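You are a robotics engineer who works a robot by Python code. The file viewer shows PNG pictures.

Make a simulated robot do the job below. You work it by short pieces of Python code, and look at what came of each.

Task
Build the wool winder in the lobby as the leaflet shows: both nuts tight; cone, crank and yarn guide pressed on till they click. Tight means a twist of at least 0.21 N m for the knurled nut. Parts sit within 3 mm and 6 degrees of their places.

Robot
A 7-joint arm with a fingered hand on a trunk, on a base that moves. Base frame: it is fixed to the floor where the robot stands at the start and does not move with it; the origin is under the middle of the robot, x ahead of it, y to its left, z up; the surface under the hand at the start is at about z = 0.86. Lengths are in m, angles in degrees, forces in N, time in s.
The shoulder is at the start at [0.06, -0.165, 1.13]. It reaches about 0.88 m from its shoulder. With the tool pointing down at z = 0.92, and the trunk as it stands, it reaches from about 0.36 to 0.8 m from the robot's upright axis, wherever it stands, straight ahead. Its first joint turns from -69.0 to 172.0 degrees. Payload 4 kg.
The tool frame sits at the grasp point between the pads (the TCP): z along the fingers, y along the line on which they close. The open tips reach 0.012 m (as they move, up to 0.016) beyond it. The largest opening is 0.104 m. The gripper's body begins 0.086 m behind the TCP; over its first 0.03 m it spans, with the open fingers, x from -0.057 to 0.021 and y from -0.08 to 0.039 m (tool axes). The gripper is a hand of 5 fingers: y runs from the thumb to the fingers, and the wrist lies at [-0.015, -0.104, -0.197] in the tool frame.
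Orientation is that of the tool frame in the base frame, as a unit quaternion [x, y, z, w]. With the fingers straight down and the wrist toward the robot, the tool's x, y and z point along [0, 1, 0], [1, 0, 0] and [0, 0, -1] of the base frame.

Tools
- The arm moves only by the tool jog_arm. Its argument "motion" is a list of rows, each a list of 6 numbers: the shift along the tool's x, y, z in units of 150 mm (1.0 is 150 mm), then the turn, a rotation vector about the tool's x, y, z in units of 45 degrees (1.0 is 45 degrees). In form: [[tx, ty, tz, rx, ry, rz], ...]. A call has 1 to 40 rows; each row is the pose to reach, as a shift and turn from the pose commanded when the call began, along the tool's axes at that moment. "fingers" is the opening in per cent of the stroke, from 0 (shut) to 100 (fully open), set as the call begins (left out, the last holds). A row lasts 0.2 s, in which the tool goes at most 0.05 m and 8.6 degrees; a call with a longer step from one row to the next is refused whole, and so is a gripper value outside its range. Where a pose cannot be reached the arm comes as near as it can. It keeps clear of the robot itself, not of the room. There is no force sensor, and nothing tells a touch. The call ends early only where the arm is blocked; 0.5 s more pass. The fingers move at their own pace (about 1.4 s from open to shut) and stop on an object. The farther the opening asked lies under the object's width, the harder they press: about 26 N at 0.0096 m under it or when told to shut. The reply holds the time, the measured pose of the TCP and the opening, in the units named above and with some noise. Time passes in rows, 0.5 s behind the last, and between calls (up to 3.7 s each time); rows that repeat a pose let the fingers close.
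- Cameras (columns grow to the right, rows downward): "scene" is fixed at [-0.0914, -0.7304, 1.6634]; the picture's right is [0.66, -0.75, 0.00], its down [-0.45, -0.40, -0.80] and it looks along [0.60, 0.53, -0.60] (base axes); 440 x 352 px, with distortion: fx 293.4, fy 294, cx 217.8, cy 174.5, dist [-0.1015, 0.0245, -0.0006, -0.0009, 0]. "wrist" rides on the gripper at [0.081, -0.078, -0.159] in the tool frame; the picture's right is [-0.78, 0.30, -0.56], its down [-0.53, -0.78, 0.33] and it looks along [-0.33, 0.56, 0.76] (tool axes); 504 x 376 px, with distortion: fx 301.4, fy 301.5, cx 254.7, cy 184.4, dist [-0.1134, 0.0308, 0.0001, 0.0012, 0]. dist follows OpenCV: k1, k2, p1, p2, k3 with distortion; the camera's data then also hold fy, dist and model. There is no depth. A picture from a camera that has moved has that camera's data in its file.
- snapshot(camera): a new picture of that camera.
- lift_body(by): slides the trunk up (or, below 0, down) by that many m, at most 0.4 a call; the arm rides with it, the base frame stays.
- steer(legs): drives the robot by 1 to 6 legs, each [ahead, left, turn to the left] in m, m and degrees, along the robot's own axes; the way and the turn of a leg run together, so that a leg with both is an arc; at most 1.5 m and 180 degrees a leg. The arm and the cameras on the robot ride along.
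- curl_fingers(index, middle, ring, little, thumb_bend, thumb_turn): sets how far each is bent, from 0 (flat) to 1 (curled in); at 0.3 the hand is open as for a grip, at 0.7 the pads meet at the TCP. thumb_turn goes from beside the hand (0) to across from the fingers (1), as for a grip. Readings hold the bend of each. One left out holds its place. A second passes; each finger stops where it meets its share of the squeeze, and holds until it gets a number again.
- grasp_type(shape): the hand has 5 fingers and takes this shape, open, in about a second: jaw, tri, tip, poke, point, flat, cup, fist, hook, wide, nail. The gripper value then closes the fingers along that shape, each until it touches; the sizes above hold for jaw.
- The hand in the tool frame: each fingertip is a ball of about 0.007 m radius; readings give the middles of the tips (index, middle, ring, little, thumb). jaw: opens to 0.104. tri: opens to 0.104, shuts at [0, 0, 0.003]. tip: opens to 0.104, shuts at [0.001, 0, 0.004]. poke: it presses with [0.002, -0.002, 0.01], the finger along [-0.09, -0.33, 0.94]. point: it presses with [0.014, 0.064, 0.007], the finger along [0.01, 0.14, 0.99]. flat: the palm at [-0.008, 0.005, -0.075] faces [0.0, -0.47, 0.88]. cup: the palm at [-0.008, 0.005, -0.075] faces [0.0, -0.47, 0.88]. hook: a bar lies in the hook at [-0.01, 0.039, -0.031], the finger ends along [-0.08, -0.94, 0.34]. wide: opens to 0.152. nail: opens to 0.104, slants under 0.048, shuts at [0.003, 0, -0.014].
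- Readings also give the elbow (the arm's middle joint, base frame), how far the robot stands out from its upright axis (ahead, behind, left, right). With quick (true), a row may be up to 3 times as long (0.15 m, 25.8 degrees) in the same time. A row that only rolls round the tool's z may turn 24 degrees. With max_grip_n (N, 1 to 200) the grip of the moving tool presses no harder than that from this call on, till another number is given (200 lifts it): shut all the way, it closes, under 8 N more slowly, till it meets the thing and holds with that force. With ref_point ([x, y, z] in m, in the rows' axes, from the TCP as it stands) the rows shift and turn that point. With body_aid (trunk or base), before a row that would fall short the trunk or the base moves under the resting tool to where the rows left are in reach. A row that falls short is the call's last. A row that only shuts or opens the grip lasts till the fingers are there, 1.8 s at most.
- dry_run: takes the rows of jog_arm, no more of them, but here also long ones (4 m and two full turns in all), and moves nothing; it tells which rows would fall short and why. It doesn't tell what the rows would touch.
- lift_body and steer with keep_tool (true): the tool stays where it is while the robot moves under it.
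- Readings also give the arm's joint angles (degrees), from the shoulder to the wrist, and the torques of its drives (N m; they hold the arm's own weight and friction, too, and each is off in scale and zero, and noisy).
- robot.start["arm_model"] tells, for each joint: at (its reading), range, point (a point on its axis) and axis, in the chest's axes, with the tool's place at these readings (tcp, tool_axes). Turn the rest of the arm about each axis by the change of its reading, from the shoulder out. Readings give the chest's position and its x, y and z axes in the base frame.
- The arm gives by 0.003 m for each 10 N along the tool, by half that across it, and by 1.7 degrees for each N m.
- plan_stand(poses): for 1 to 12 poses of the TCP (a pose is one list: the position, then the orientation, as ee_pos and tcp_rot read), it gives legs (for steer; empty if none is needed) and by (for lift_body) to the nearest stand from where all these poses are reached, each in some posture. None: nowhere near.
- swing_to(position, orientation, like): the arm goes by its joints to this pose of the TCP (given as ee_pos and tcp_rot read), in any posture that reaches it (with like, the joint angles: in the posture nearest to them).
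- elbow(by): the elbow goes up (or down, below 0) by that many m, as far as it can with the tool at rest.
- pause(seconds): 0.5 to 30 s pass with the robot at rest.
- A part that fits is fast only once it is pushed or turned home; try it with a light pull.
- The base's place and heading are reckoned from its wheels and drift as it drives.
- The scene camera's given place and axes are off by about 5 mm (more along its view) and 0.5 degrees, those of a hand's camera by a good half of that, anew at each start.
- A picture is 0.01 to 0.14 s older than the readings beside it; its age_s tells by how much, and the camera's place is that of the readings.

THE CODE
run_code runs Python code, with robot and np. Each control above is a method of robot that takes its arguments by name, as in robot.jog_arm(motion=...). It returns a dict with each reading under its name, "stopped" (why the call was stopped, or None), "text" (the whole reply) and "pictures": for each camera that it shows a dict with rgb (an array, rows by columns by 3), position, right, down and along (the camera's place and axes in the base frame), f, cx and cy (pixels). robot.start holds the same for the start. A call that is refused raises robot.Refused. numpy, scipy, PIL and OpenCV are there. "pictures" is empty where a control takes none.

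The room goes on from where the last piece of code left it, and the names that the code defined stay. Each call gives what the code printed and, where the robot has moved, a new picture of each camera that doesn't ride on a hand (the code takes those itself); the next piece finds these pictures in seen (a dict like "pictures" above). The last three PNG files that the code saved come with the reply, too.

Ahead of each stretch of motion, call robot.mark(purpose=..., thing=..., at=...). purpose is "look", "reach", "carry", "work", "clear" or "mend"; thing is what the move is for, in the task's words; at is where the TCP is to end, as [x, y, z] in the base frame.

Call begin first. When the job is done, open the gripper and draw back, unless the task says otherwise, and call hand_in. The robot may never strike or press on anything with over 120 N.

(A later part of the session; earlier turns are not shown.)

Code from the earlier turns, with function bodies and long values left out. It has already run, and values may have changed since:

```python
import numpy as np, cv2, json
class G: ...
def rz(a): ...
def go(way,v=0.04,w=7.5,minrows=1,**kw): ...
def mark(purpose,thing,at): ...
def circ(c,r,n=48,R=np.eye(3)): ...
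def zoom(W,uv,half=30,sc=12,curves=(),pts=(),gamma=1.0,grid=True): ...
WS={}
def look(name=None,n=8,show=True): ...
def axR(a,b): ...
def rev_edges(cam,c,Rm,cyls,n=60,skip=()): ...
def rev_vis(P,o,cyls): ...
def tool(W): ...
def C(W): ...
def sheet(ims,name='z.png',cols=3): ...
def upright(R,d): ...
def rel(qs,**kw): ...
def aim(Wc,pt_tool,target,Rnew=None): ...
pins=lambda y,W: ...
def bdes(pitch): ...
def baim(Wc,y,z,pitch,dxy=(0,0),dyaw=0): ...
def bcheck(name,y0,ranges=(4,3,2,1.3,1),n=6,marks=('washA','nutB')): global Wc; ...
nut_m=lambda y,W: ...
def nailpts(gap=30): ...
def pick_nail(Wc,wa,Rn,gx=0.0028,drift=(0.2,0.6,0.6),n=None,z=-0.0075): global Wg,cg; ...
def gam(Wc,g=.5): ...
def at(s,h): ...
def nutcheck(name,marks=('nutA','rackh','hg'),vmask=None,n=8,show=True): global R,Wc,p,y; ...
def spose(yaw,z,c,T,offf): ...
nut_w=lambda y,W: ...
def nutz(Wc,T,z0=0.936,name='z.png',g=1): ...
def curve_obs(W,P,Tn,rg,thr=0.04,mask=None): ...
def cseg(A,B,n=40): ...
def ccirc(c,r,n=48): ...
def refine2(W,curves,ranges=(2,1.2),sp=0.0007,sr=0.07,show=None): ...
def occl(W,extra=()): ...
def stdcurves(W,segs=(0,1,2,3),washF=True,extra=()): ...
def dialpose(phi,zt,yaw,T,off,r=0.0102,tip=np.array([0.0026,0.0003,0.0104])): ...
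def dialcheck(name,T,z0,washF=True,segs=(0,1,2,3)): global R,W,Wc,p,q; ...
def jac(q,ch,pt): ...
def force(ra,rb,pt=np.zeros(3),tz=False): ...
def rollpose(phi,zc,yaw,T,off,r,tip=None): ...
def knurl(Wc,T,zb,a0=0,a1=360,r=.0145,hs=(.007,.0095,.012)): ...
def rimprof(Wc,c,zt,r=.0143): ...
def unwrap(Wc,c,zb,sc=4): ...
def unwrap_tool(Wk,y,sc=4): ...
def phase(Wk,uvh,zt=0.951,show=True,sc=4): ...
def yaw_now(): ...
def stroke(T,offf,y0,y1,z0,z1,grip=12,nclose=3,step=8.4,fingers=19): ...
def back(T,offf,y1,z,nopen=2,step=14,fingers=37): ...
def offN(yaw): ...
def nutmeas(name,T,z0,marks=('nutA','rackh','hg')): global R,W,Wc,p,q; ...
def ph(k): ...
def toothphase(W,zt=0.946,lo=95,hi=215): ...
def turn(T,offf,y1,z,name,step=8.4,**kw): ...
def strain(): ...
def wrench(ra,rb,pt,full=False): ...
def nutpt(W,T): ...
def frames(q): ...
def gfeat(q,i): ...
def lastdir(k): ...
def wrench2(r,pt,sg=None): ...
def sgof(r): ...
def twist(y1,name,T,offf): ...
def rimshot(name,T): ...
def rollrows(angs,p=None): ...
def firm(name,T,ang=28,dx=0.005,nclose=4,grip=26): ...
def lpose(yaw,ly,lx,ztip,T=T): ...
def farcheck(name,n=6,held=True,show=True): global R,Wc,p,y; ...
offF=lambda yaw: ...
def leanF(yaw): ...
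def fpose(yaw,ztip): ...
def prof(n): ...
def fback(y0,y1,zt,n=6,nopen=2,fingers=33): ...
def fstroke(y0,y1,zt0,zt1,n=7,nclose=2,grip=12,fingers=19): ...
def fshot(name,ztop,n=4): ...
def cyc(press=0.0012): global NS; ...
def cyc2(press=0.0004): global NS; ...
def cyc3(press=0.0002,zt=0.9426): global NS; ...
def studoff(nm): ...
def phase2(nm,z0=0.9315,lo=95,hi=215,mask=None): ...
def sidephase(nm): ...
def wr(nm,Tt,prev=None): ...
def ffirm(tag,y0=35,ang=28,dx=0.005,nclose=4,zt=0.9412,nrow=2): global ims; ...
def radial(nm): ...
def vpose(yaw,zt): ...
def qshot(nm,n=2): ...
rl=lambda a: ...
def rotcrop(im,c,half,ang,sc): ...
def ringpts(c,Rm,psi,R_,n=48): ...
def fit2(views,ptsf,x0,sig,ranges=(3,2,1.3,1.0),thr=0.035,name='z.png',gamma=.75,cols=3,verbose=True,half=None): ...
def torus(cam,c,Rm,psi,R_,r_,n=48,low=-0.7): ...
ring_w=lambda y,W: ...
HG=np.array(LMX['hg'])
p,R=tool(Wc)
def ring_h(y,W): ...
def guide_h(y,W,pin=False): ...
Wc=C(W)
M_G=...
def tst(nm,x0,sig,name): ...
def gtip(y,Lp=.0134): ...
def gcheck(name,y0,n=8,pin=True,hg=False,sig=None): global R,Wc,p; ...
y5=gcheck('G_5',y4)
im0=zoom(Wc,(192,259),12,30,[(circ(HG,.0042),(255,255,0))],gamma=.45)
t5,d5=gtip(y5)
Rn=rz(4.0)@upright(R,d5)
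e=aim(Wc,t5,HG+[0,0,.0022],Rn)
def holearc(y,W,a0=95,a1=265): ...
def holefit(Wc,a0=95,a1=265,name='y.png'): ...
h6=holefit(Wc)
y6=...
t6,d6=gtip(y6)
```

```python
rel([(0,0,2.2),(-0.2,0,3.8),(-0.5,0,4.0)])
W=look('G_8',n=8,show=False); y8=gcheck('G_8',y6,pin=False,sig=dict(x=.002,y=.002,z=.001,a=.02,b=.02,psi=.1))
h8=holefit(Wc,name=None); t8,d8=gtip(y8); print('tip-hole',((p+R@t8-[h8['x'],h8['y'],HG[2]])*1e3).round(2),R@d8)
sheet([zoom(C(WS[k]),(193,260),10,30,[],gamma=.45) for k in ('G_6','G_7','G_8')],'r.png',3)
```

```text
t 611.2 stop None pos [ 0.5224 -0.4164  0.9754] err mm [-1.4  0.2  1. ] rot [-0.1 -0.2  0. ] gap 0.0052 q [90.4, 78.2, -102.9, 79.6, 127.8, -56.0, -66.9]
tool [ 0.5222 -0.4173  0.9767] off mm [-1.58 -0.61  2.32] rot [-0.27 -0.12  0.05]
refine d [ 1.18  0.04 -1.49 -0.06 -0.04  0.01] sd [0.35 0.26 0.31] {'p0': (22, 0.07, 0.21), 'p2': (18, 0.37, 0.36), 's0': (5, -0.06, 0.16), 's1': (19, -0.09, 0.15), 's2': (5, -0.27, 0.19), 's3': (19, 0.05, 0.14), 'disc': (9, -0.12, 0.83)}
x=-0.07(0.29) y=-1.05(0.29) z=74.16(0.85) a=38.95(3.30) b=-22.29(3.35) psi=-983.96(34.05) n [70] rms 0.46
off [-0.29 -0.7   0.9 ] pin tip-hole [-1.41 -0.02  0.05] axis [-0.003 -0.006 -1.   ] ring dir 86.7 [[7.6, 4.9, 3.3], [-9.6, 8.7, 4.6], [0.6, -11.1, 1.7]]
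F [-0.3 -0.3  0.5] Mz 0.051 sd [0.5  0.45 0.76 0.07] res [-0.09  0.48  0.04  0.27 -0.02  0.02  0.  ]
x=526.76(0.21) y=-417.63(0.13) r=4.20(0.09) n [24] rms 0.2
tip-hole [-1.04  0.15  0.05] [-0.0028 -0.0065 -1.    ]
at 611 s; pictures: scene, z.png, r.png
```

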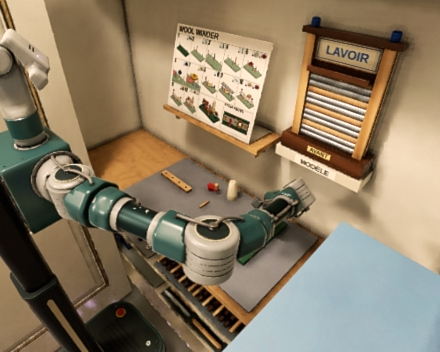

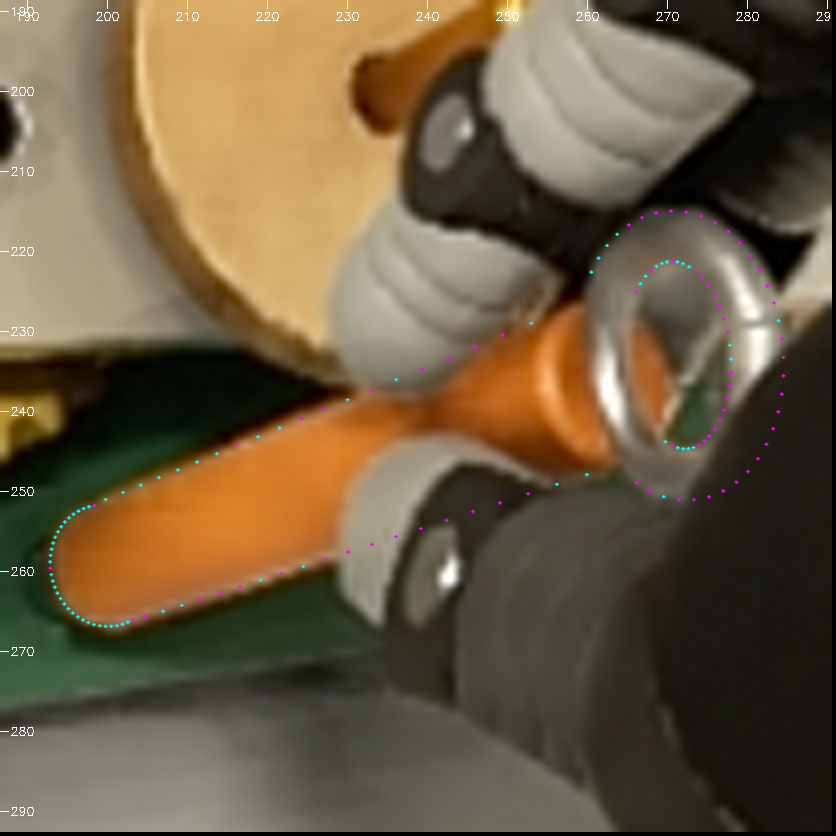

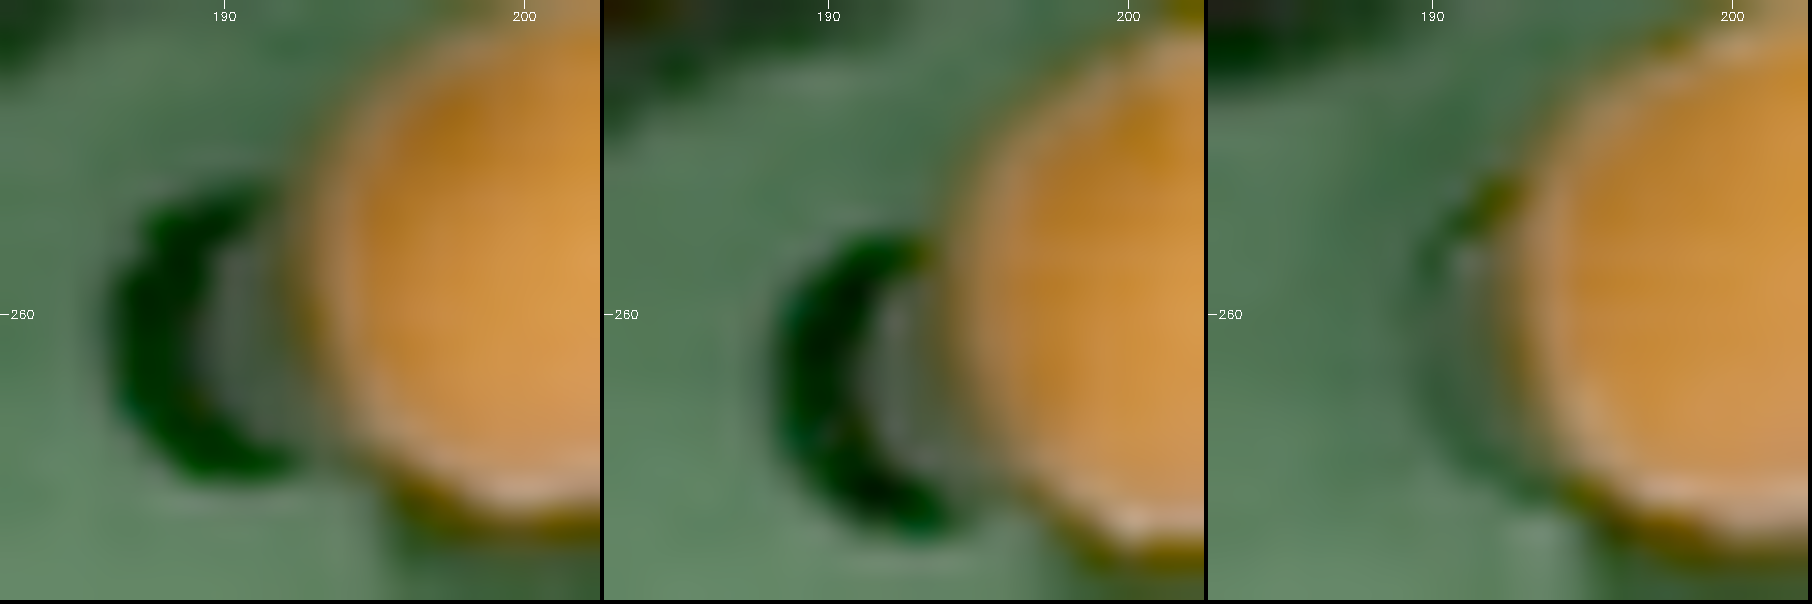

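```python
rel([(0.6,0,0),(0.9,0,-0.4),(1.0,0,-1.0),(1.1,0,-1.8),(1.1,0,-2.8)])
def gl(nm,y0,ks):
    W=look(nm,n=8,show=False); y=gcheck(nm,y0,pin=False,sig=dict(x=.002,y=.002,z=.0015,a=.02,b=.02,psi=.1))
    sheet([zoom(C(WS[k]),(193,260),10,30,[],gamma=.45) for k in ks+[nm]],'r.png',3); return y
y9=gl('G_9',y8,['G_7','G_8'])
```

```text
t 612.3 stop None pos [ 0.5225 -0.4161  0.9735] err mm [-2.4  0.5  1.9] rot [-0.1 -0.1  0.1] gap 0.0053 q [90.1, 77.9, -102.9, 79.4, 127.9, -55.7, -67.1]
tool [ 0.5238 -0.4171  0.9746] off mm [-1.09 -0.48  3.07] rot [-0.38 -0.16  0.11]
refine d [ 0.85  0.62 -1.43 -0.05 -0.03  0.04] sd [0.33 0.25 0.29] {'p0': (23, 0.17, 0.18), 'p2': (23, 0.28, 0.19), 's0': (5, -0.31, 0.17), 's1': (19, -0.1, 0.14), 's2': (6, -0.13, 0.26), 's3': (18, 0.04, 0.14), 'disc': (13, 0.01, 0.69)}
x=0.01(0.40) y=-1.05(0.37) z=73.99(1.18) a=37.67(4.19) b=-22.88(4.18) psi=-1002.35(39.21) n [63] rms 0.46
off [-0.16  0.1   1.69] pin tip-hole [-0.21  0.69 -1.79] axis [-0.002 -0.007 -1.   ] ring dir 85.7 [[7.6, 4.9, 3.3], [-9.6, 8.7, 4.6], [0.6, -11.1, 1.7]]
F [-0.7 -0.8  0.7] Mz -0.033 sd [0.5  0.45 0.76 0.07] res [-0.31  0.22  0.09  0.03  0.01  0.01 -0.  ]
at 612 s; pictures: scene, z.png, r.png
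```

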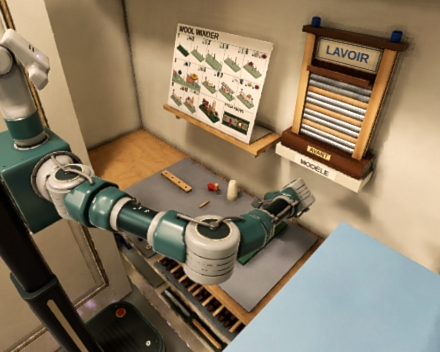

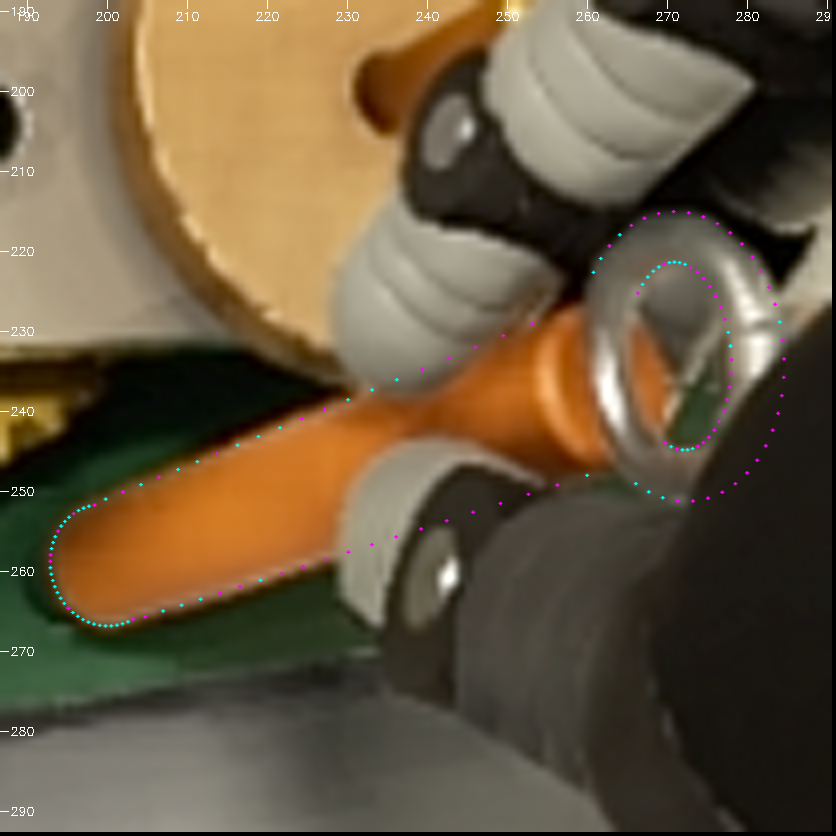

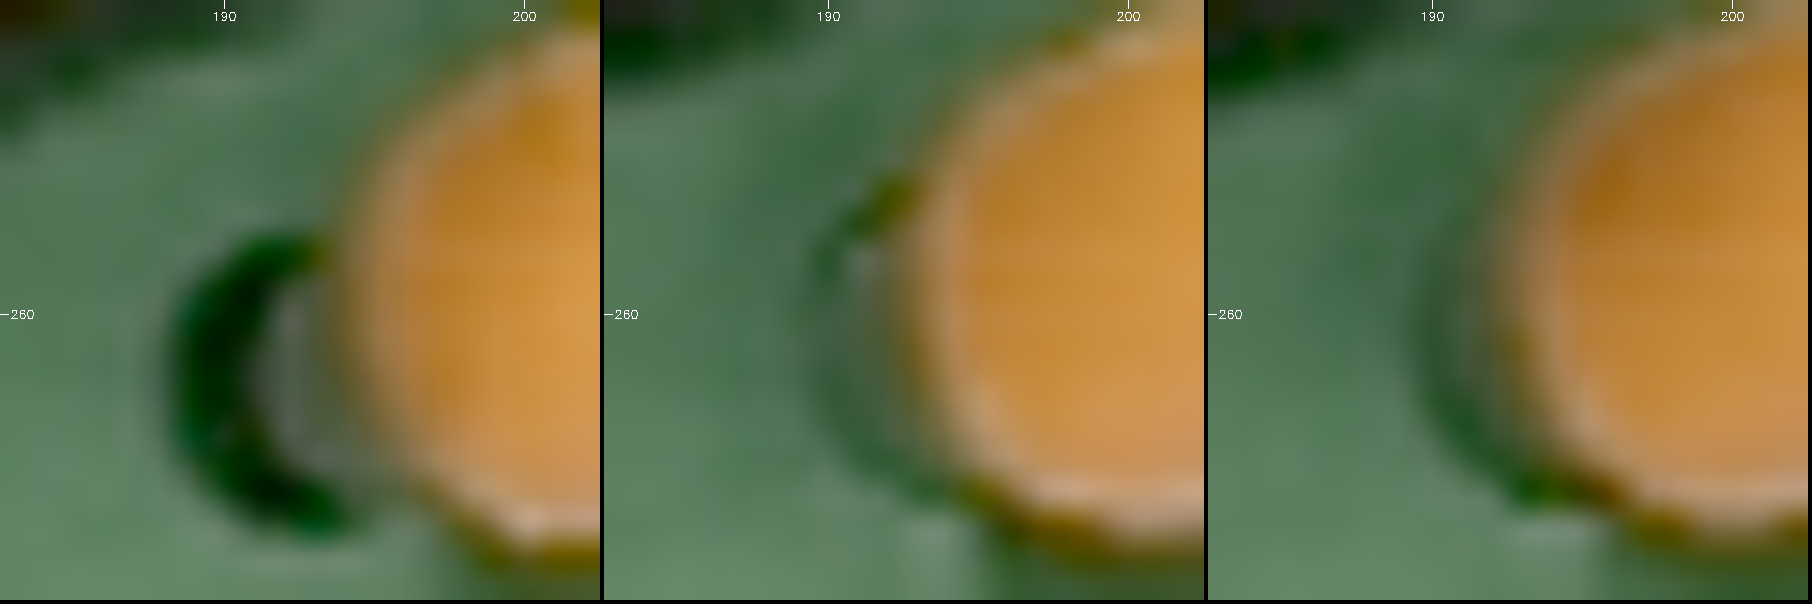

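```python
mark('work','yarn guide',[0.524,-0.417,0.962])
rel([(0,-0.1,-1.5),(0,-0.2,-4),(0,-0.3,-6.5),(0,-0.3,-8)])
y10=gl('G_10',y9,['G_8','G_9'])
```

```text
t 613.3 stop None pos [ 0.5236 -0.4174  0.9654] err mm [-1.3 -0.5  1.8] rot [-0.1 -0.1  0.1] gap 0.0053 q [88.9, 77.6, -102.9, 79.0, 128.5, -54.8, -68.0]
tool [ 0.5228 -0.4159  0.9652] off mm [-2.11  1.08  1.66] rot [-0.31 -0.    0.01]
refine d [ 1.65 -0.28 -0.63 -0.07 -0.09  0.05] sd [0.32 0.24 0.29] {'p0': (19, 0.14, 0.18), 'p2': (22, 0.39, 0.3), 's0': (4, -0.26, 0.1), 's1': (18, -0.1, 0.16), 's2': (6, -0.1, 0.19), 's3': (17, -0.0, 0.13), 'disc': (11, 0.05, 0.55)}
x=-0.17(0.33) y=-1.09(0.35) z=73.88(1.03) a=37.31(3.34) b=-18.53(3.50) psi=-1009.05(26.89) n [71] rms 0.4
off [-0.23  0.73  1.19] pin tip-hole [ -0.26   0.92 -10.19] axis [-0.    -0.008 -1.   ] ring dir 85.2 [[7.6, 4.9, 3.3], [-9.6, 8.7, 4.6], [0.6, -11.1, 1.7]]
F [-0.3 -0.2  0.4] Mz 0.001 sd [0.5  0.45 0.77 0.07] res [ 0.09  0.81 -0.06  0.4  -0.01  0.04 -0.  ]
at 613 s; pictures: scene, z.png, r.png
```

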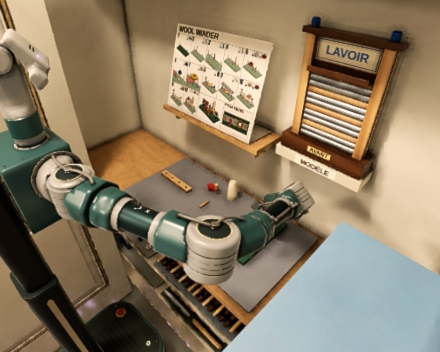

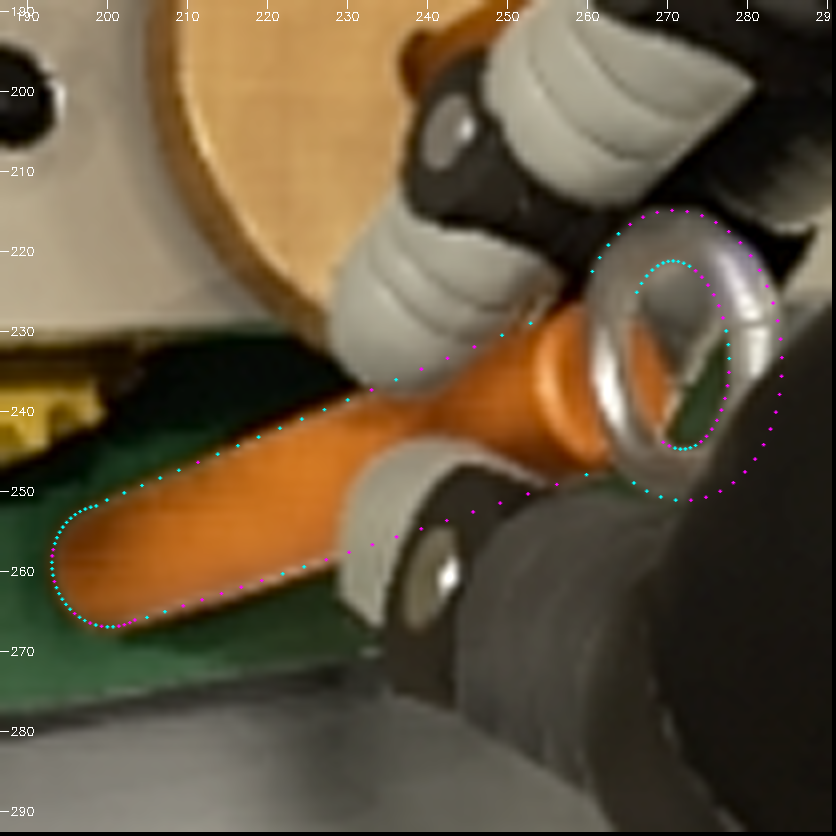

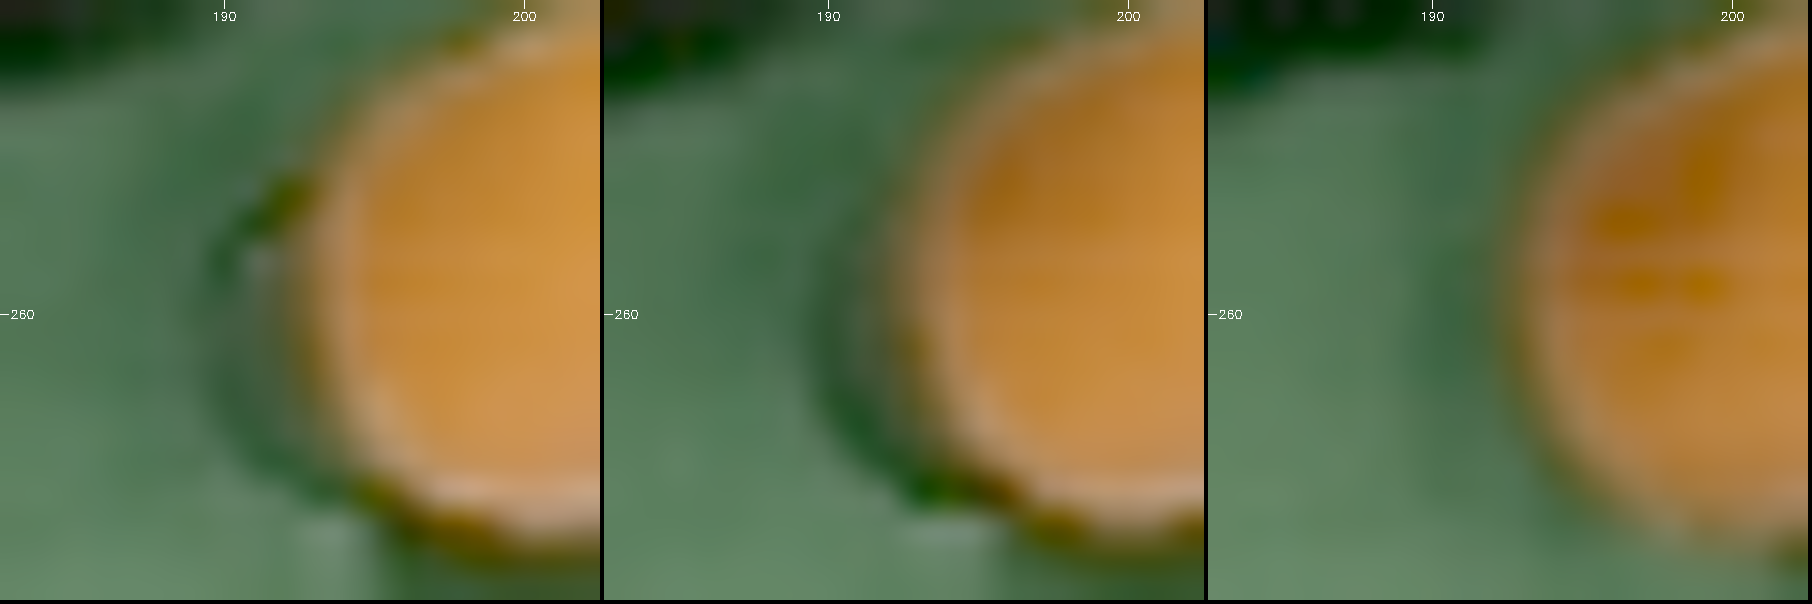

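```python
rel([(0,0,-2),(0,0,-4.2),(0,0,-6)],max_grip_n=13,fingers=0)
y11=gl('G_11',y10,['G_10'])
```

```text
t 614.4 stop None pos [ 0.5241 -0.4165  0.9622] err mm [-0.8  0.4  4.6] rot [-0.1 -0.2  0. ] gap 0.0047 q [88.1, 77.1, -102.8, 78.2, 129.1, -54.4, -68.9]
tool [ 0.5241 -0.4162  0.9614] off mm [-0.73  0.72  3.82] rot [-0.35 -0.13 -0.08]
refine d [ 0.9  -0.6  -0.73 -0.07 -0.06  0.05] sd [0.33 0.23 0.28] {'p0': (20, 0.23, 0.27), 'p2': (16, 0.06, 0.19), 's0': (4, -0.16, 0.06), 's1': (19, -0.05, 0.15), 's2': (5, -0.1, 0.04), 's3': (19, -0.01, 0.19), 'disc': (8, 0.0, 0.53)}
x=0.61(0.37) y=-0.89(0.41) z=73.31(1.19) a=33.53(3.39) b=-23.21(4.10) psi=-1008.97(34.45) n [62] rms 0.35
off [0.32 0.02 3.19] pin tip-hole [ -0.11   0.84 -13.62] axis [ 0.    -0.003 -1.   ] ring dir 85.1 [[8.1, 4.3, 3.9], [-7.6, 8.8, 3.5], [0.6, -11.1, 1.7]]
F [-1.7 -0.1  5.8] Mz 0.02 sd [0.5  0.45 0.77 0.07] res [ 0.03 -0.66  0.01 -0.32  0.01 -0.03  0.  ]
at 614 s; pictures: scene, z.png, r.png
```

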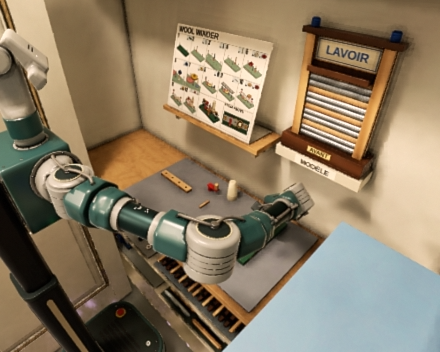

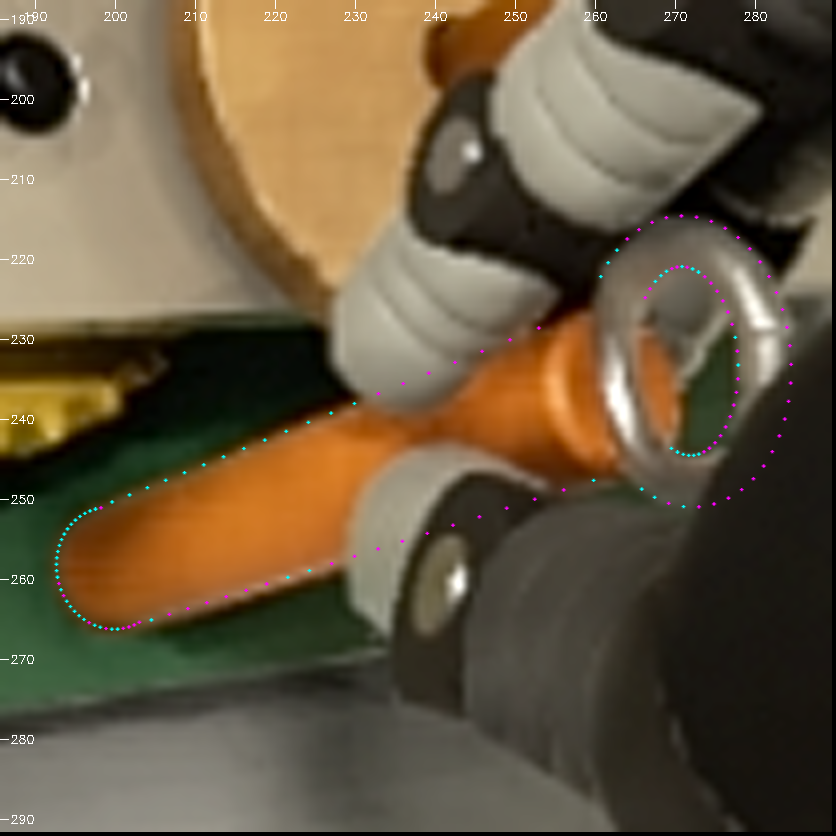

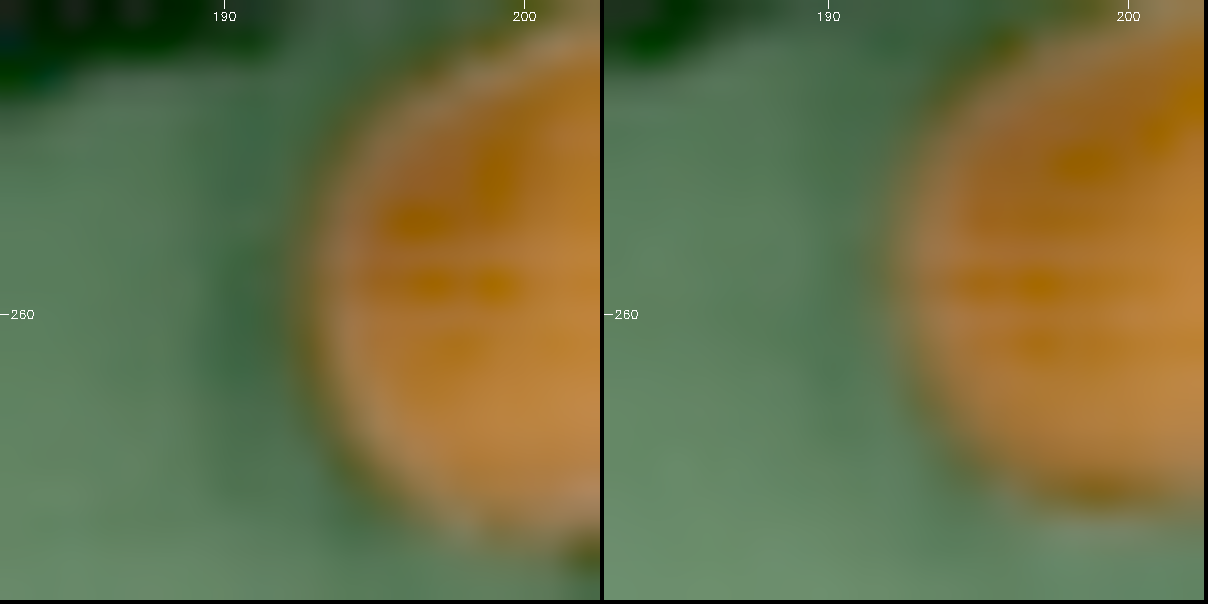

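```python
rel([(0.2,0,-3),(0.3,0,-6)])
y12=gl('G_12',y11,['G_11'])
def gheight(nm):
    W=WS[nm]; W['mask']=M_G
    ex=[((HG[0],HG[1]),.009,.885,.99),((.6053,-.3817),.016,.931,.947)]
    Wk=refine2(W,[c for c in stdcurves(W,washF=False,extra=ex) if c[0]!='hg'],ranges=(3,2,1.2)); Wk['mask']=M_G
    def m(y,W):
        Rm=axR(y['a'],y['b']); c=np.array([y['x'],y['y'],y['z']]); cy=[(.00625,0,.00625,.085)]
        P,Tn,I,Pl,o=rev_edges(W['position'],c,Rm,cy,skip=('0t',)); V=rev_vis(Pl,o,cy); P2,T2,V2=torus(W['position'],c+Rm[:,2]*.0942,Rm,y['psi'],.00875,.00186)
        return np.vstack([P,P2]),np.vstack([Tn,T2]),np.r_[V,V2]
    p_,R_=tool(Wk); z0=p_[2]-.0735
    return fit2([Wk],m,dict(x=HG[0],y=HG[1]+.0007,z=z0,a=0.,b=0.,psi=1.5),dict(x=.0001,y=.001,z=.003,a=.02,b=.02,psi=.1),ranges=(3,2,1.3,1),thr=.02,name=None)
for nm in ('G_9','G_10','G_11','G_12'): gheight(nm)
```

```text
t 615.0 stop None pos [ 0.5247 -0.4161  0.9601] err mm [-0.5  0.8  8.5] rot [-0.1 -0.4 -0.1] gap 0.0054 q [87.6, 77.1, -102.6, 77.9, 129.5, -54.1, -69.4]
tool [ 0.5241 -0.4167  0.9603] off mm [-1.07  0.21  8.75] rot [-0.21 -0.42  0.03]
refine d [ 1.18  0.04 -1.12 -0.02 -0.05  0.02] sd [0.32 0.24 0.28] {'p0': (22, 0.14, 0.17), 'p2': (25, 0.18, 0.22), 's1': (17, -0.01, 0.13), 's2': (6, 0.0, 0.06), 's3': (19, -0.07, 0.13), 'disc': (4, 0.08, 0.56)}
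x=0.75(0.36) y=-1.17(0.38) z=73.00(1.14) a=37.56(3.83) b=-27.79(4.06) psi=-988.24(35.36) n [64] rms 0.35
off [0.23 0.25 7.73] pin tip-hole [  0.15   1.22 -14.78] axis [-0.001 -0.    -1.   ] ring dir 86.4 [[7.3, 3.8, 3.2], [-7.6, 8.8, 3.5], [0.6, -11.1, 1.7]]
F [-1.9 -0.1 13.5] Mz 0.023 sd [0.5  0.45 0.77 0.07] res [-0.76  0.31  0.12 -0.23  0.09  0.   -0.02]
refine d [ 0.85  0.62 -1.43 -0.05 -0.03  0.04] sd [0.33 0.25 0.29] {'p0': (23, 0.17, 0.18), 'p2': (23, 0.28, 0.19), 's0': (5, -0.31, 0.17), 's1': (19, -0.1, 0.14), 's2': (6, -0.13, 0.26), 's3': (18, 0.04, 0.14), 'disc': (13, 0.01, 0.69)}
x=527.12(0.10) y=-416.71(0.12) z=899.03(0.37) a=-7.82(1.96) b=3.40(3.69) psi=1473.29(36.70) n [65] rms 0.47
refine d [ 1.65 -0.28 -0.63 -0.07 -0.09  0.05] sd [0.32 0.24 0.29] {'p0': (19, 0.14, 0.18), 'p2': (22, 0.39, 0.3), 's0': (4, -0.26, 0.1), 's1': (18, -0.1, 0.16), 's2': (6, -0.1, 0.19), 's3': (17, -0.0, 0.13), 'disc': (11, 0.05, 0.55)}
x=527.12(0.10) y=-416.37(0.12) z=890.53(0.38) a=-8.23(1.82) b=1.89(3.50) psi=1496.07(32.94) n [69] rms 0.41
refine d [ 0.9  -0.6  -0.73 -0.07 -0.06  0.05] sd [0.33 0.23 0.28] {'p0': (20, 0.23, 0.27), 'p2': (16, 0.06, 0.19), 's0': (4, -0.16, 0.06), 's1': (19, -0.05, 0.15), 's2': (5, -0.1, 0.04), 's3': (19, -0.01, 0.19), 'disc': (8, 0.0, 0.53)}
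x=527.12(0.10) y=-416.53(0.12) z=887.28(0.34) a=-2.58(1.90) b=0.45(3.07) psi=1488.36(30.93) n [65] rms 0.34
refine d [ 1.18  0.04 -1.12 -0.02 -0.05  0.02] sd [0.32 0.24 0.28] {'p0': (22, 0.14, 0.17), 'p2': (25, 0.18, 0.22), 's1': (17, -0.01, 0.13), 's2': (6, 0.0, 0.06), 's3': (19, -0.07, 0.13), 'disc': (4, 0.08, 0.56)}
x=527.12(0.10) y=-416.30(0.12) z=886.67(0.34) a=-0.08(2.04) b=-0.89(3.10) psi=1506.98(32.07) n [66] rms 0.38
at 615 s; pictures: scene, z.png, r.png
```

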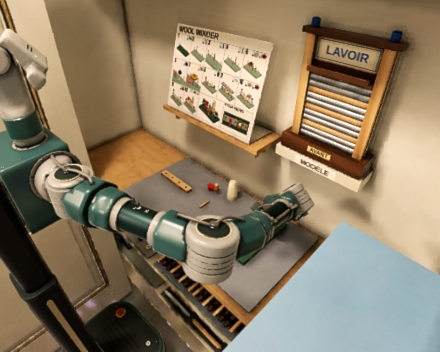

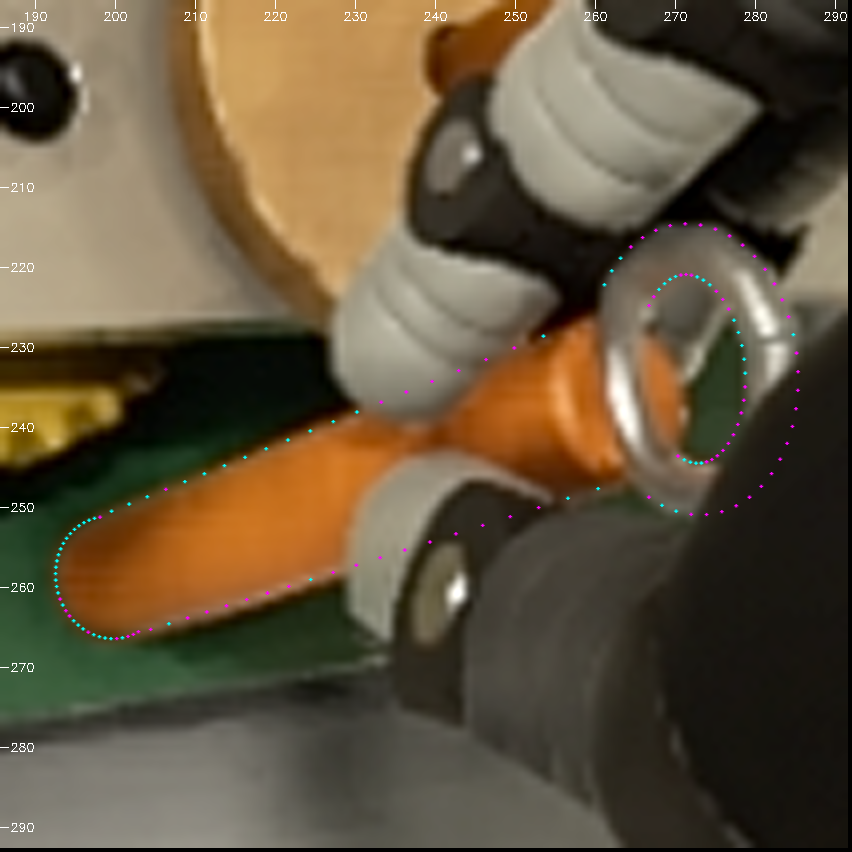

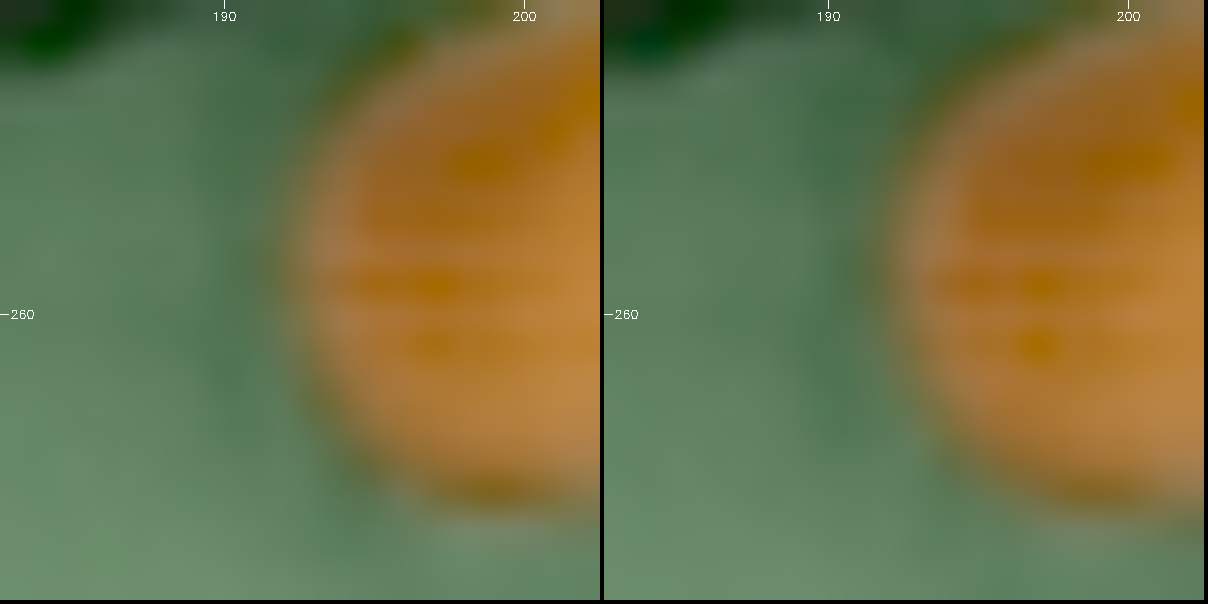

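```python
rel([(0.1,0,-2.5),(0.2,0,-5)],max_grip_n=17,fingers=0); qshot('G_13',4); F=wrench2(G.last,np.array([0,0,.04])); print(G.last['ee_pos'],G.last['fingertips'])
zc=G.last['ee_pos'][2]; dz=(F[2]/1.85+2.8)
rel([(0,0,dz*.35),(-0.3,0,dz*.75),(-0.5,0,dz)]); print(dz)
y14=gl('G_14',y12,['G_12','G_13'])
for nm in ('G_13','G_14'): gheight(nm)
```

```text
t 615.8 stop None pos [ 0.5233 -0.4181  0.9589] err mm [-2.1 -1.2 12.3] rot [-0.1 -0.8 -0.1] gap 0.0065 q [87.1, 77.0, -102.5, 77.7, 129.8, -53.7, -69.9]
F [-4.5 -0.9 19.4] Mz 0.084 sd [0.51 0.45 0.77 0.07] res [-0.36  0.45 -0.01 -0.05  0.07  0.02 -0.02]
[0.5233, -0.4181, 0.9589] [[0.0083, 0.0024, 0.0021], [-0.0093, 0.0085, 0.0028], [-0.0254, -0.0041, -0.0646], [-0.0374, -0.0064, -0.0711], [0.0, -0.011, 0.002]]
t 616.5 stop None pos [ 0.5227 -0.4162  0.9596] err mm [-2.2  0.7 -0.3] rot [-0.2 -0.   0.2] gap 0.0062 q [87.5, 77.3, -102.2, 78.3, 128.8, -54.7, -68.8]
13.307195641924547
tool [ 0.5229 -0.4172  0.9608] off mm [-1.99 -0.21  0.9 ] rot [-0.33 -0.03  0.23]
refine d [ 1.39  0.33 -1.82 -0.08 -0.06  0.02] sd [0.32 0.24 0.27] {'p0': (20, 0.18, 0.15), 'p2': (17, 0.19, 0.18), 's0': (4, -0.18, 0.09), 's1': (15, -0.09, 0.12), 's2': (6, -0.04, 0.2), 's3': (17, 0.03, 0.15), 'disc': (5, 0.24, 0.47)}
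x=-0.34(0.40) y=0.05(0.39) z=72.04(1.21) a=32.70(4.57) b=-25.85(4.01) psi=-974.60(39.58) n [59] rms 0.37
off [-0.43 -0.06 -0.81] pin tip-hole [  0.24   0.98 -14.  ] axis [-0.003 -0.001 -1.   ] ring dir 87.4 [[7.4, 4.0, 1.9], [-9.3, 8.5, 2.8], [0.0, -11.0, 2.0]]
F [-2.4 -0.1  0.5] Mz 0.1 sd [0.5  0.45 0.77 0.07] res [ 0.36  0.16  0.02  0.45 -0.1   0.02  0.02]
refine d [ 1.58  0.51 -1.3  -0.01 -0.08  0.02] sd [0.33 0.25 0.28] {'p0': (11, 0.24, 0.19), 'p2': (16, 0.26, 0.25), 's0': (4, -0.53, 0.03), 's1': (19, -0.06, 0.15), 's2': (6, -0.08, 0.12), 's3': (19, -0.03, 0.13)}
x=527.13(0.10) y=-416.41(0.12) z=886.77(0.35) a=1.16(3.04) b=3.51(3.75) psi=1504.77(49.25) n [52] rms 0.39
refine d [ 1.39  0.33 -1.82 -0.08 -0.06  0.02] sd [0.32 0.24 0.27] {'p0': (20, 0.18, 0.15), 'p2': (17, 0.19, 0.18), 's0': (4, -0.18, 0.09), 's1': (15, -0.09, 0.12), 's2': (6, -0.04, 0.2), 's3': (17, 0.03, 0.15), 'disc': (5, 0.24, 0.47)}
x=527.12(0.10) y=-416.52(0.12) z=887.80(0.34) a=-0.23(2.18) b=-1.02(3.32) psi=1515.60(38.61) n [60] rms 0.36
at 617 s; pictures: scene, z.png, r.png
```

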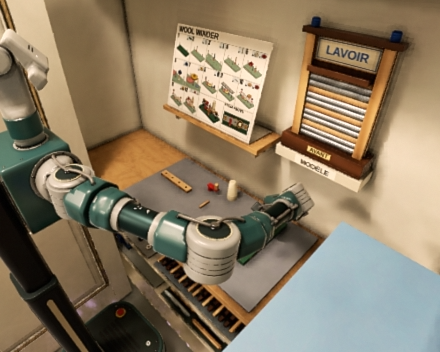

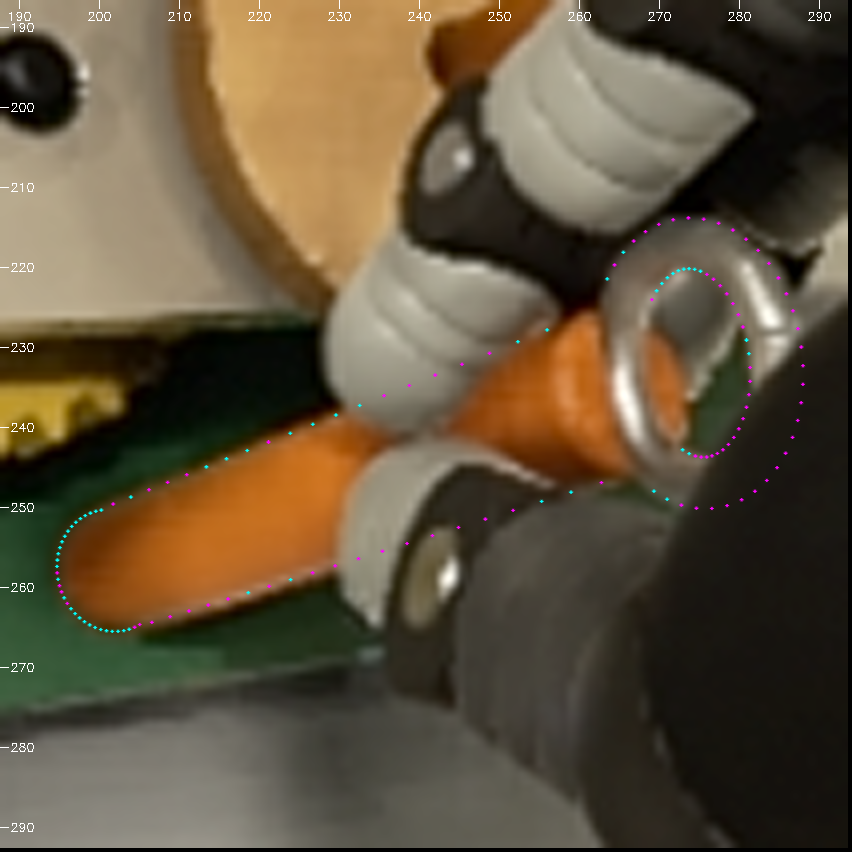

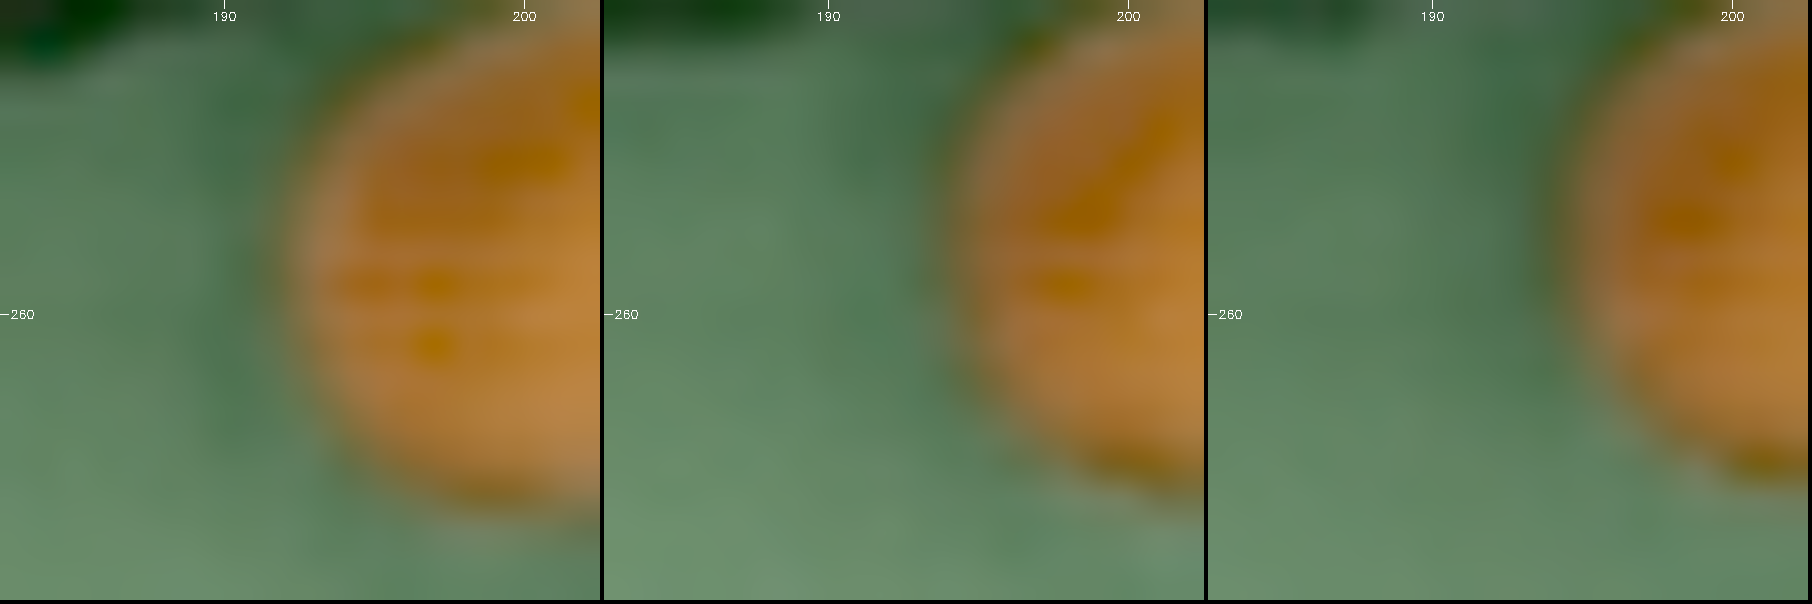

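```python
rel([(0,0,1.7),(0,0,3.2)])
y15=gl('G_15',y14,['G_13','G_14']); gheight('G_15')
```

```text
t 617.4 stop None pos [ 0.5246 -0.4168  0.9646] err mm [-0.3  0.1  1.5] rot [-0.3 -0.1  0.2] gap 0.0058 q [87.9, 77.5, -101.9, 78.7, 128.3, -54.9, -68.1]
tool [ 0.525  -0.4175  0.9653] off mm [ 0.09 -0.55  2.18] rot [-0.28 -0.11 -0.01]
refine d [ 0.58  0.39 -1.72 -0.04 -0.03  0.04] sd [0.33 0.24 0.29] {'p0': (20, 0.12, 0.18), 'p2': (20, 0.3, 0.29), 's0': (5, -0.06, 0.07), 's1': (17, -0.09, 0.17), 's2': (5, -0.05, 0.01), 's3': (19, 0.02, 0.14), 'disc': (5, -0.05, 0.43)}
x=1.05(0.42) y=-1.17(0.42) z=71.28(1.30) a=50.23(5.36) b=-42.21(5.33) psi=-975.41(57.76) n [55] rms 0.48
off [ 0.73 -0.18  0.5 ] pin tip-hole [-0.71  0.79 -8.8 ] axis [-0.026 -0.003 -1.   ] ring dir 87.1 [[7.3, 4.2, 3.1], [-9.4, 10.4, 3.2], [-0.3, -8.8, 2.1]]
F [ 0.2 -0.2 -0.7] Mz 0.063 sd [0.5  0.45 0.77 0.07] res [ 0.    0.24  0.07  0.29 -0.05  0.02  0.01]
refine d [ 0.58  0.39 -1.72 -0.04 -0.03  0.04] sd [0.33 0.24 0.29] {'p0': (20, 0.12, 0.18), 'p2': (20, 0.3, 0.29), 's0': (5, -0.06, 0.07), 's1': (17, -0.09, 0.17), 's2': (5, -0.05, 0.01), 's3': (19, 0.02, 0.14), 'disc': (5, -0.05, 0.43)}
x=527.12(0.10) y=-416.44(0.14) z=891.77(0.38) a=1.49(2.23) b=7.70(4.15) psi=1455.83(41.00) n [56] rms 0.43
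at 617 s; pictures: scene, z.png, r.png
```

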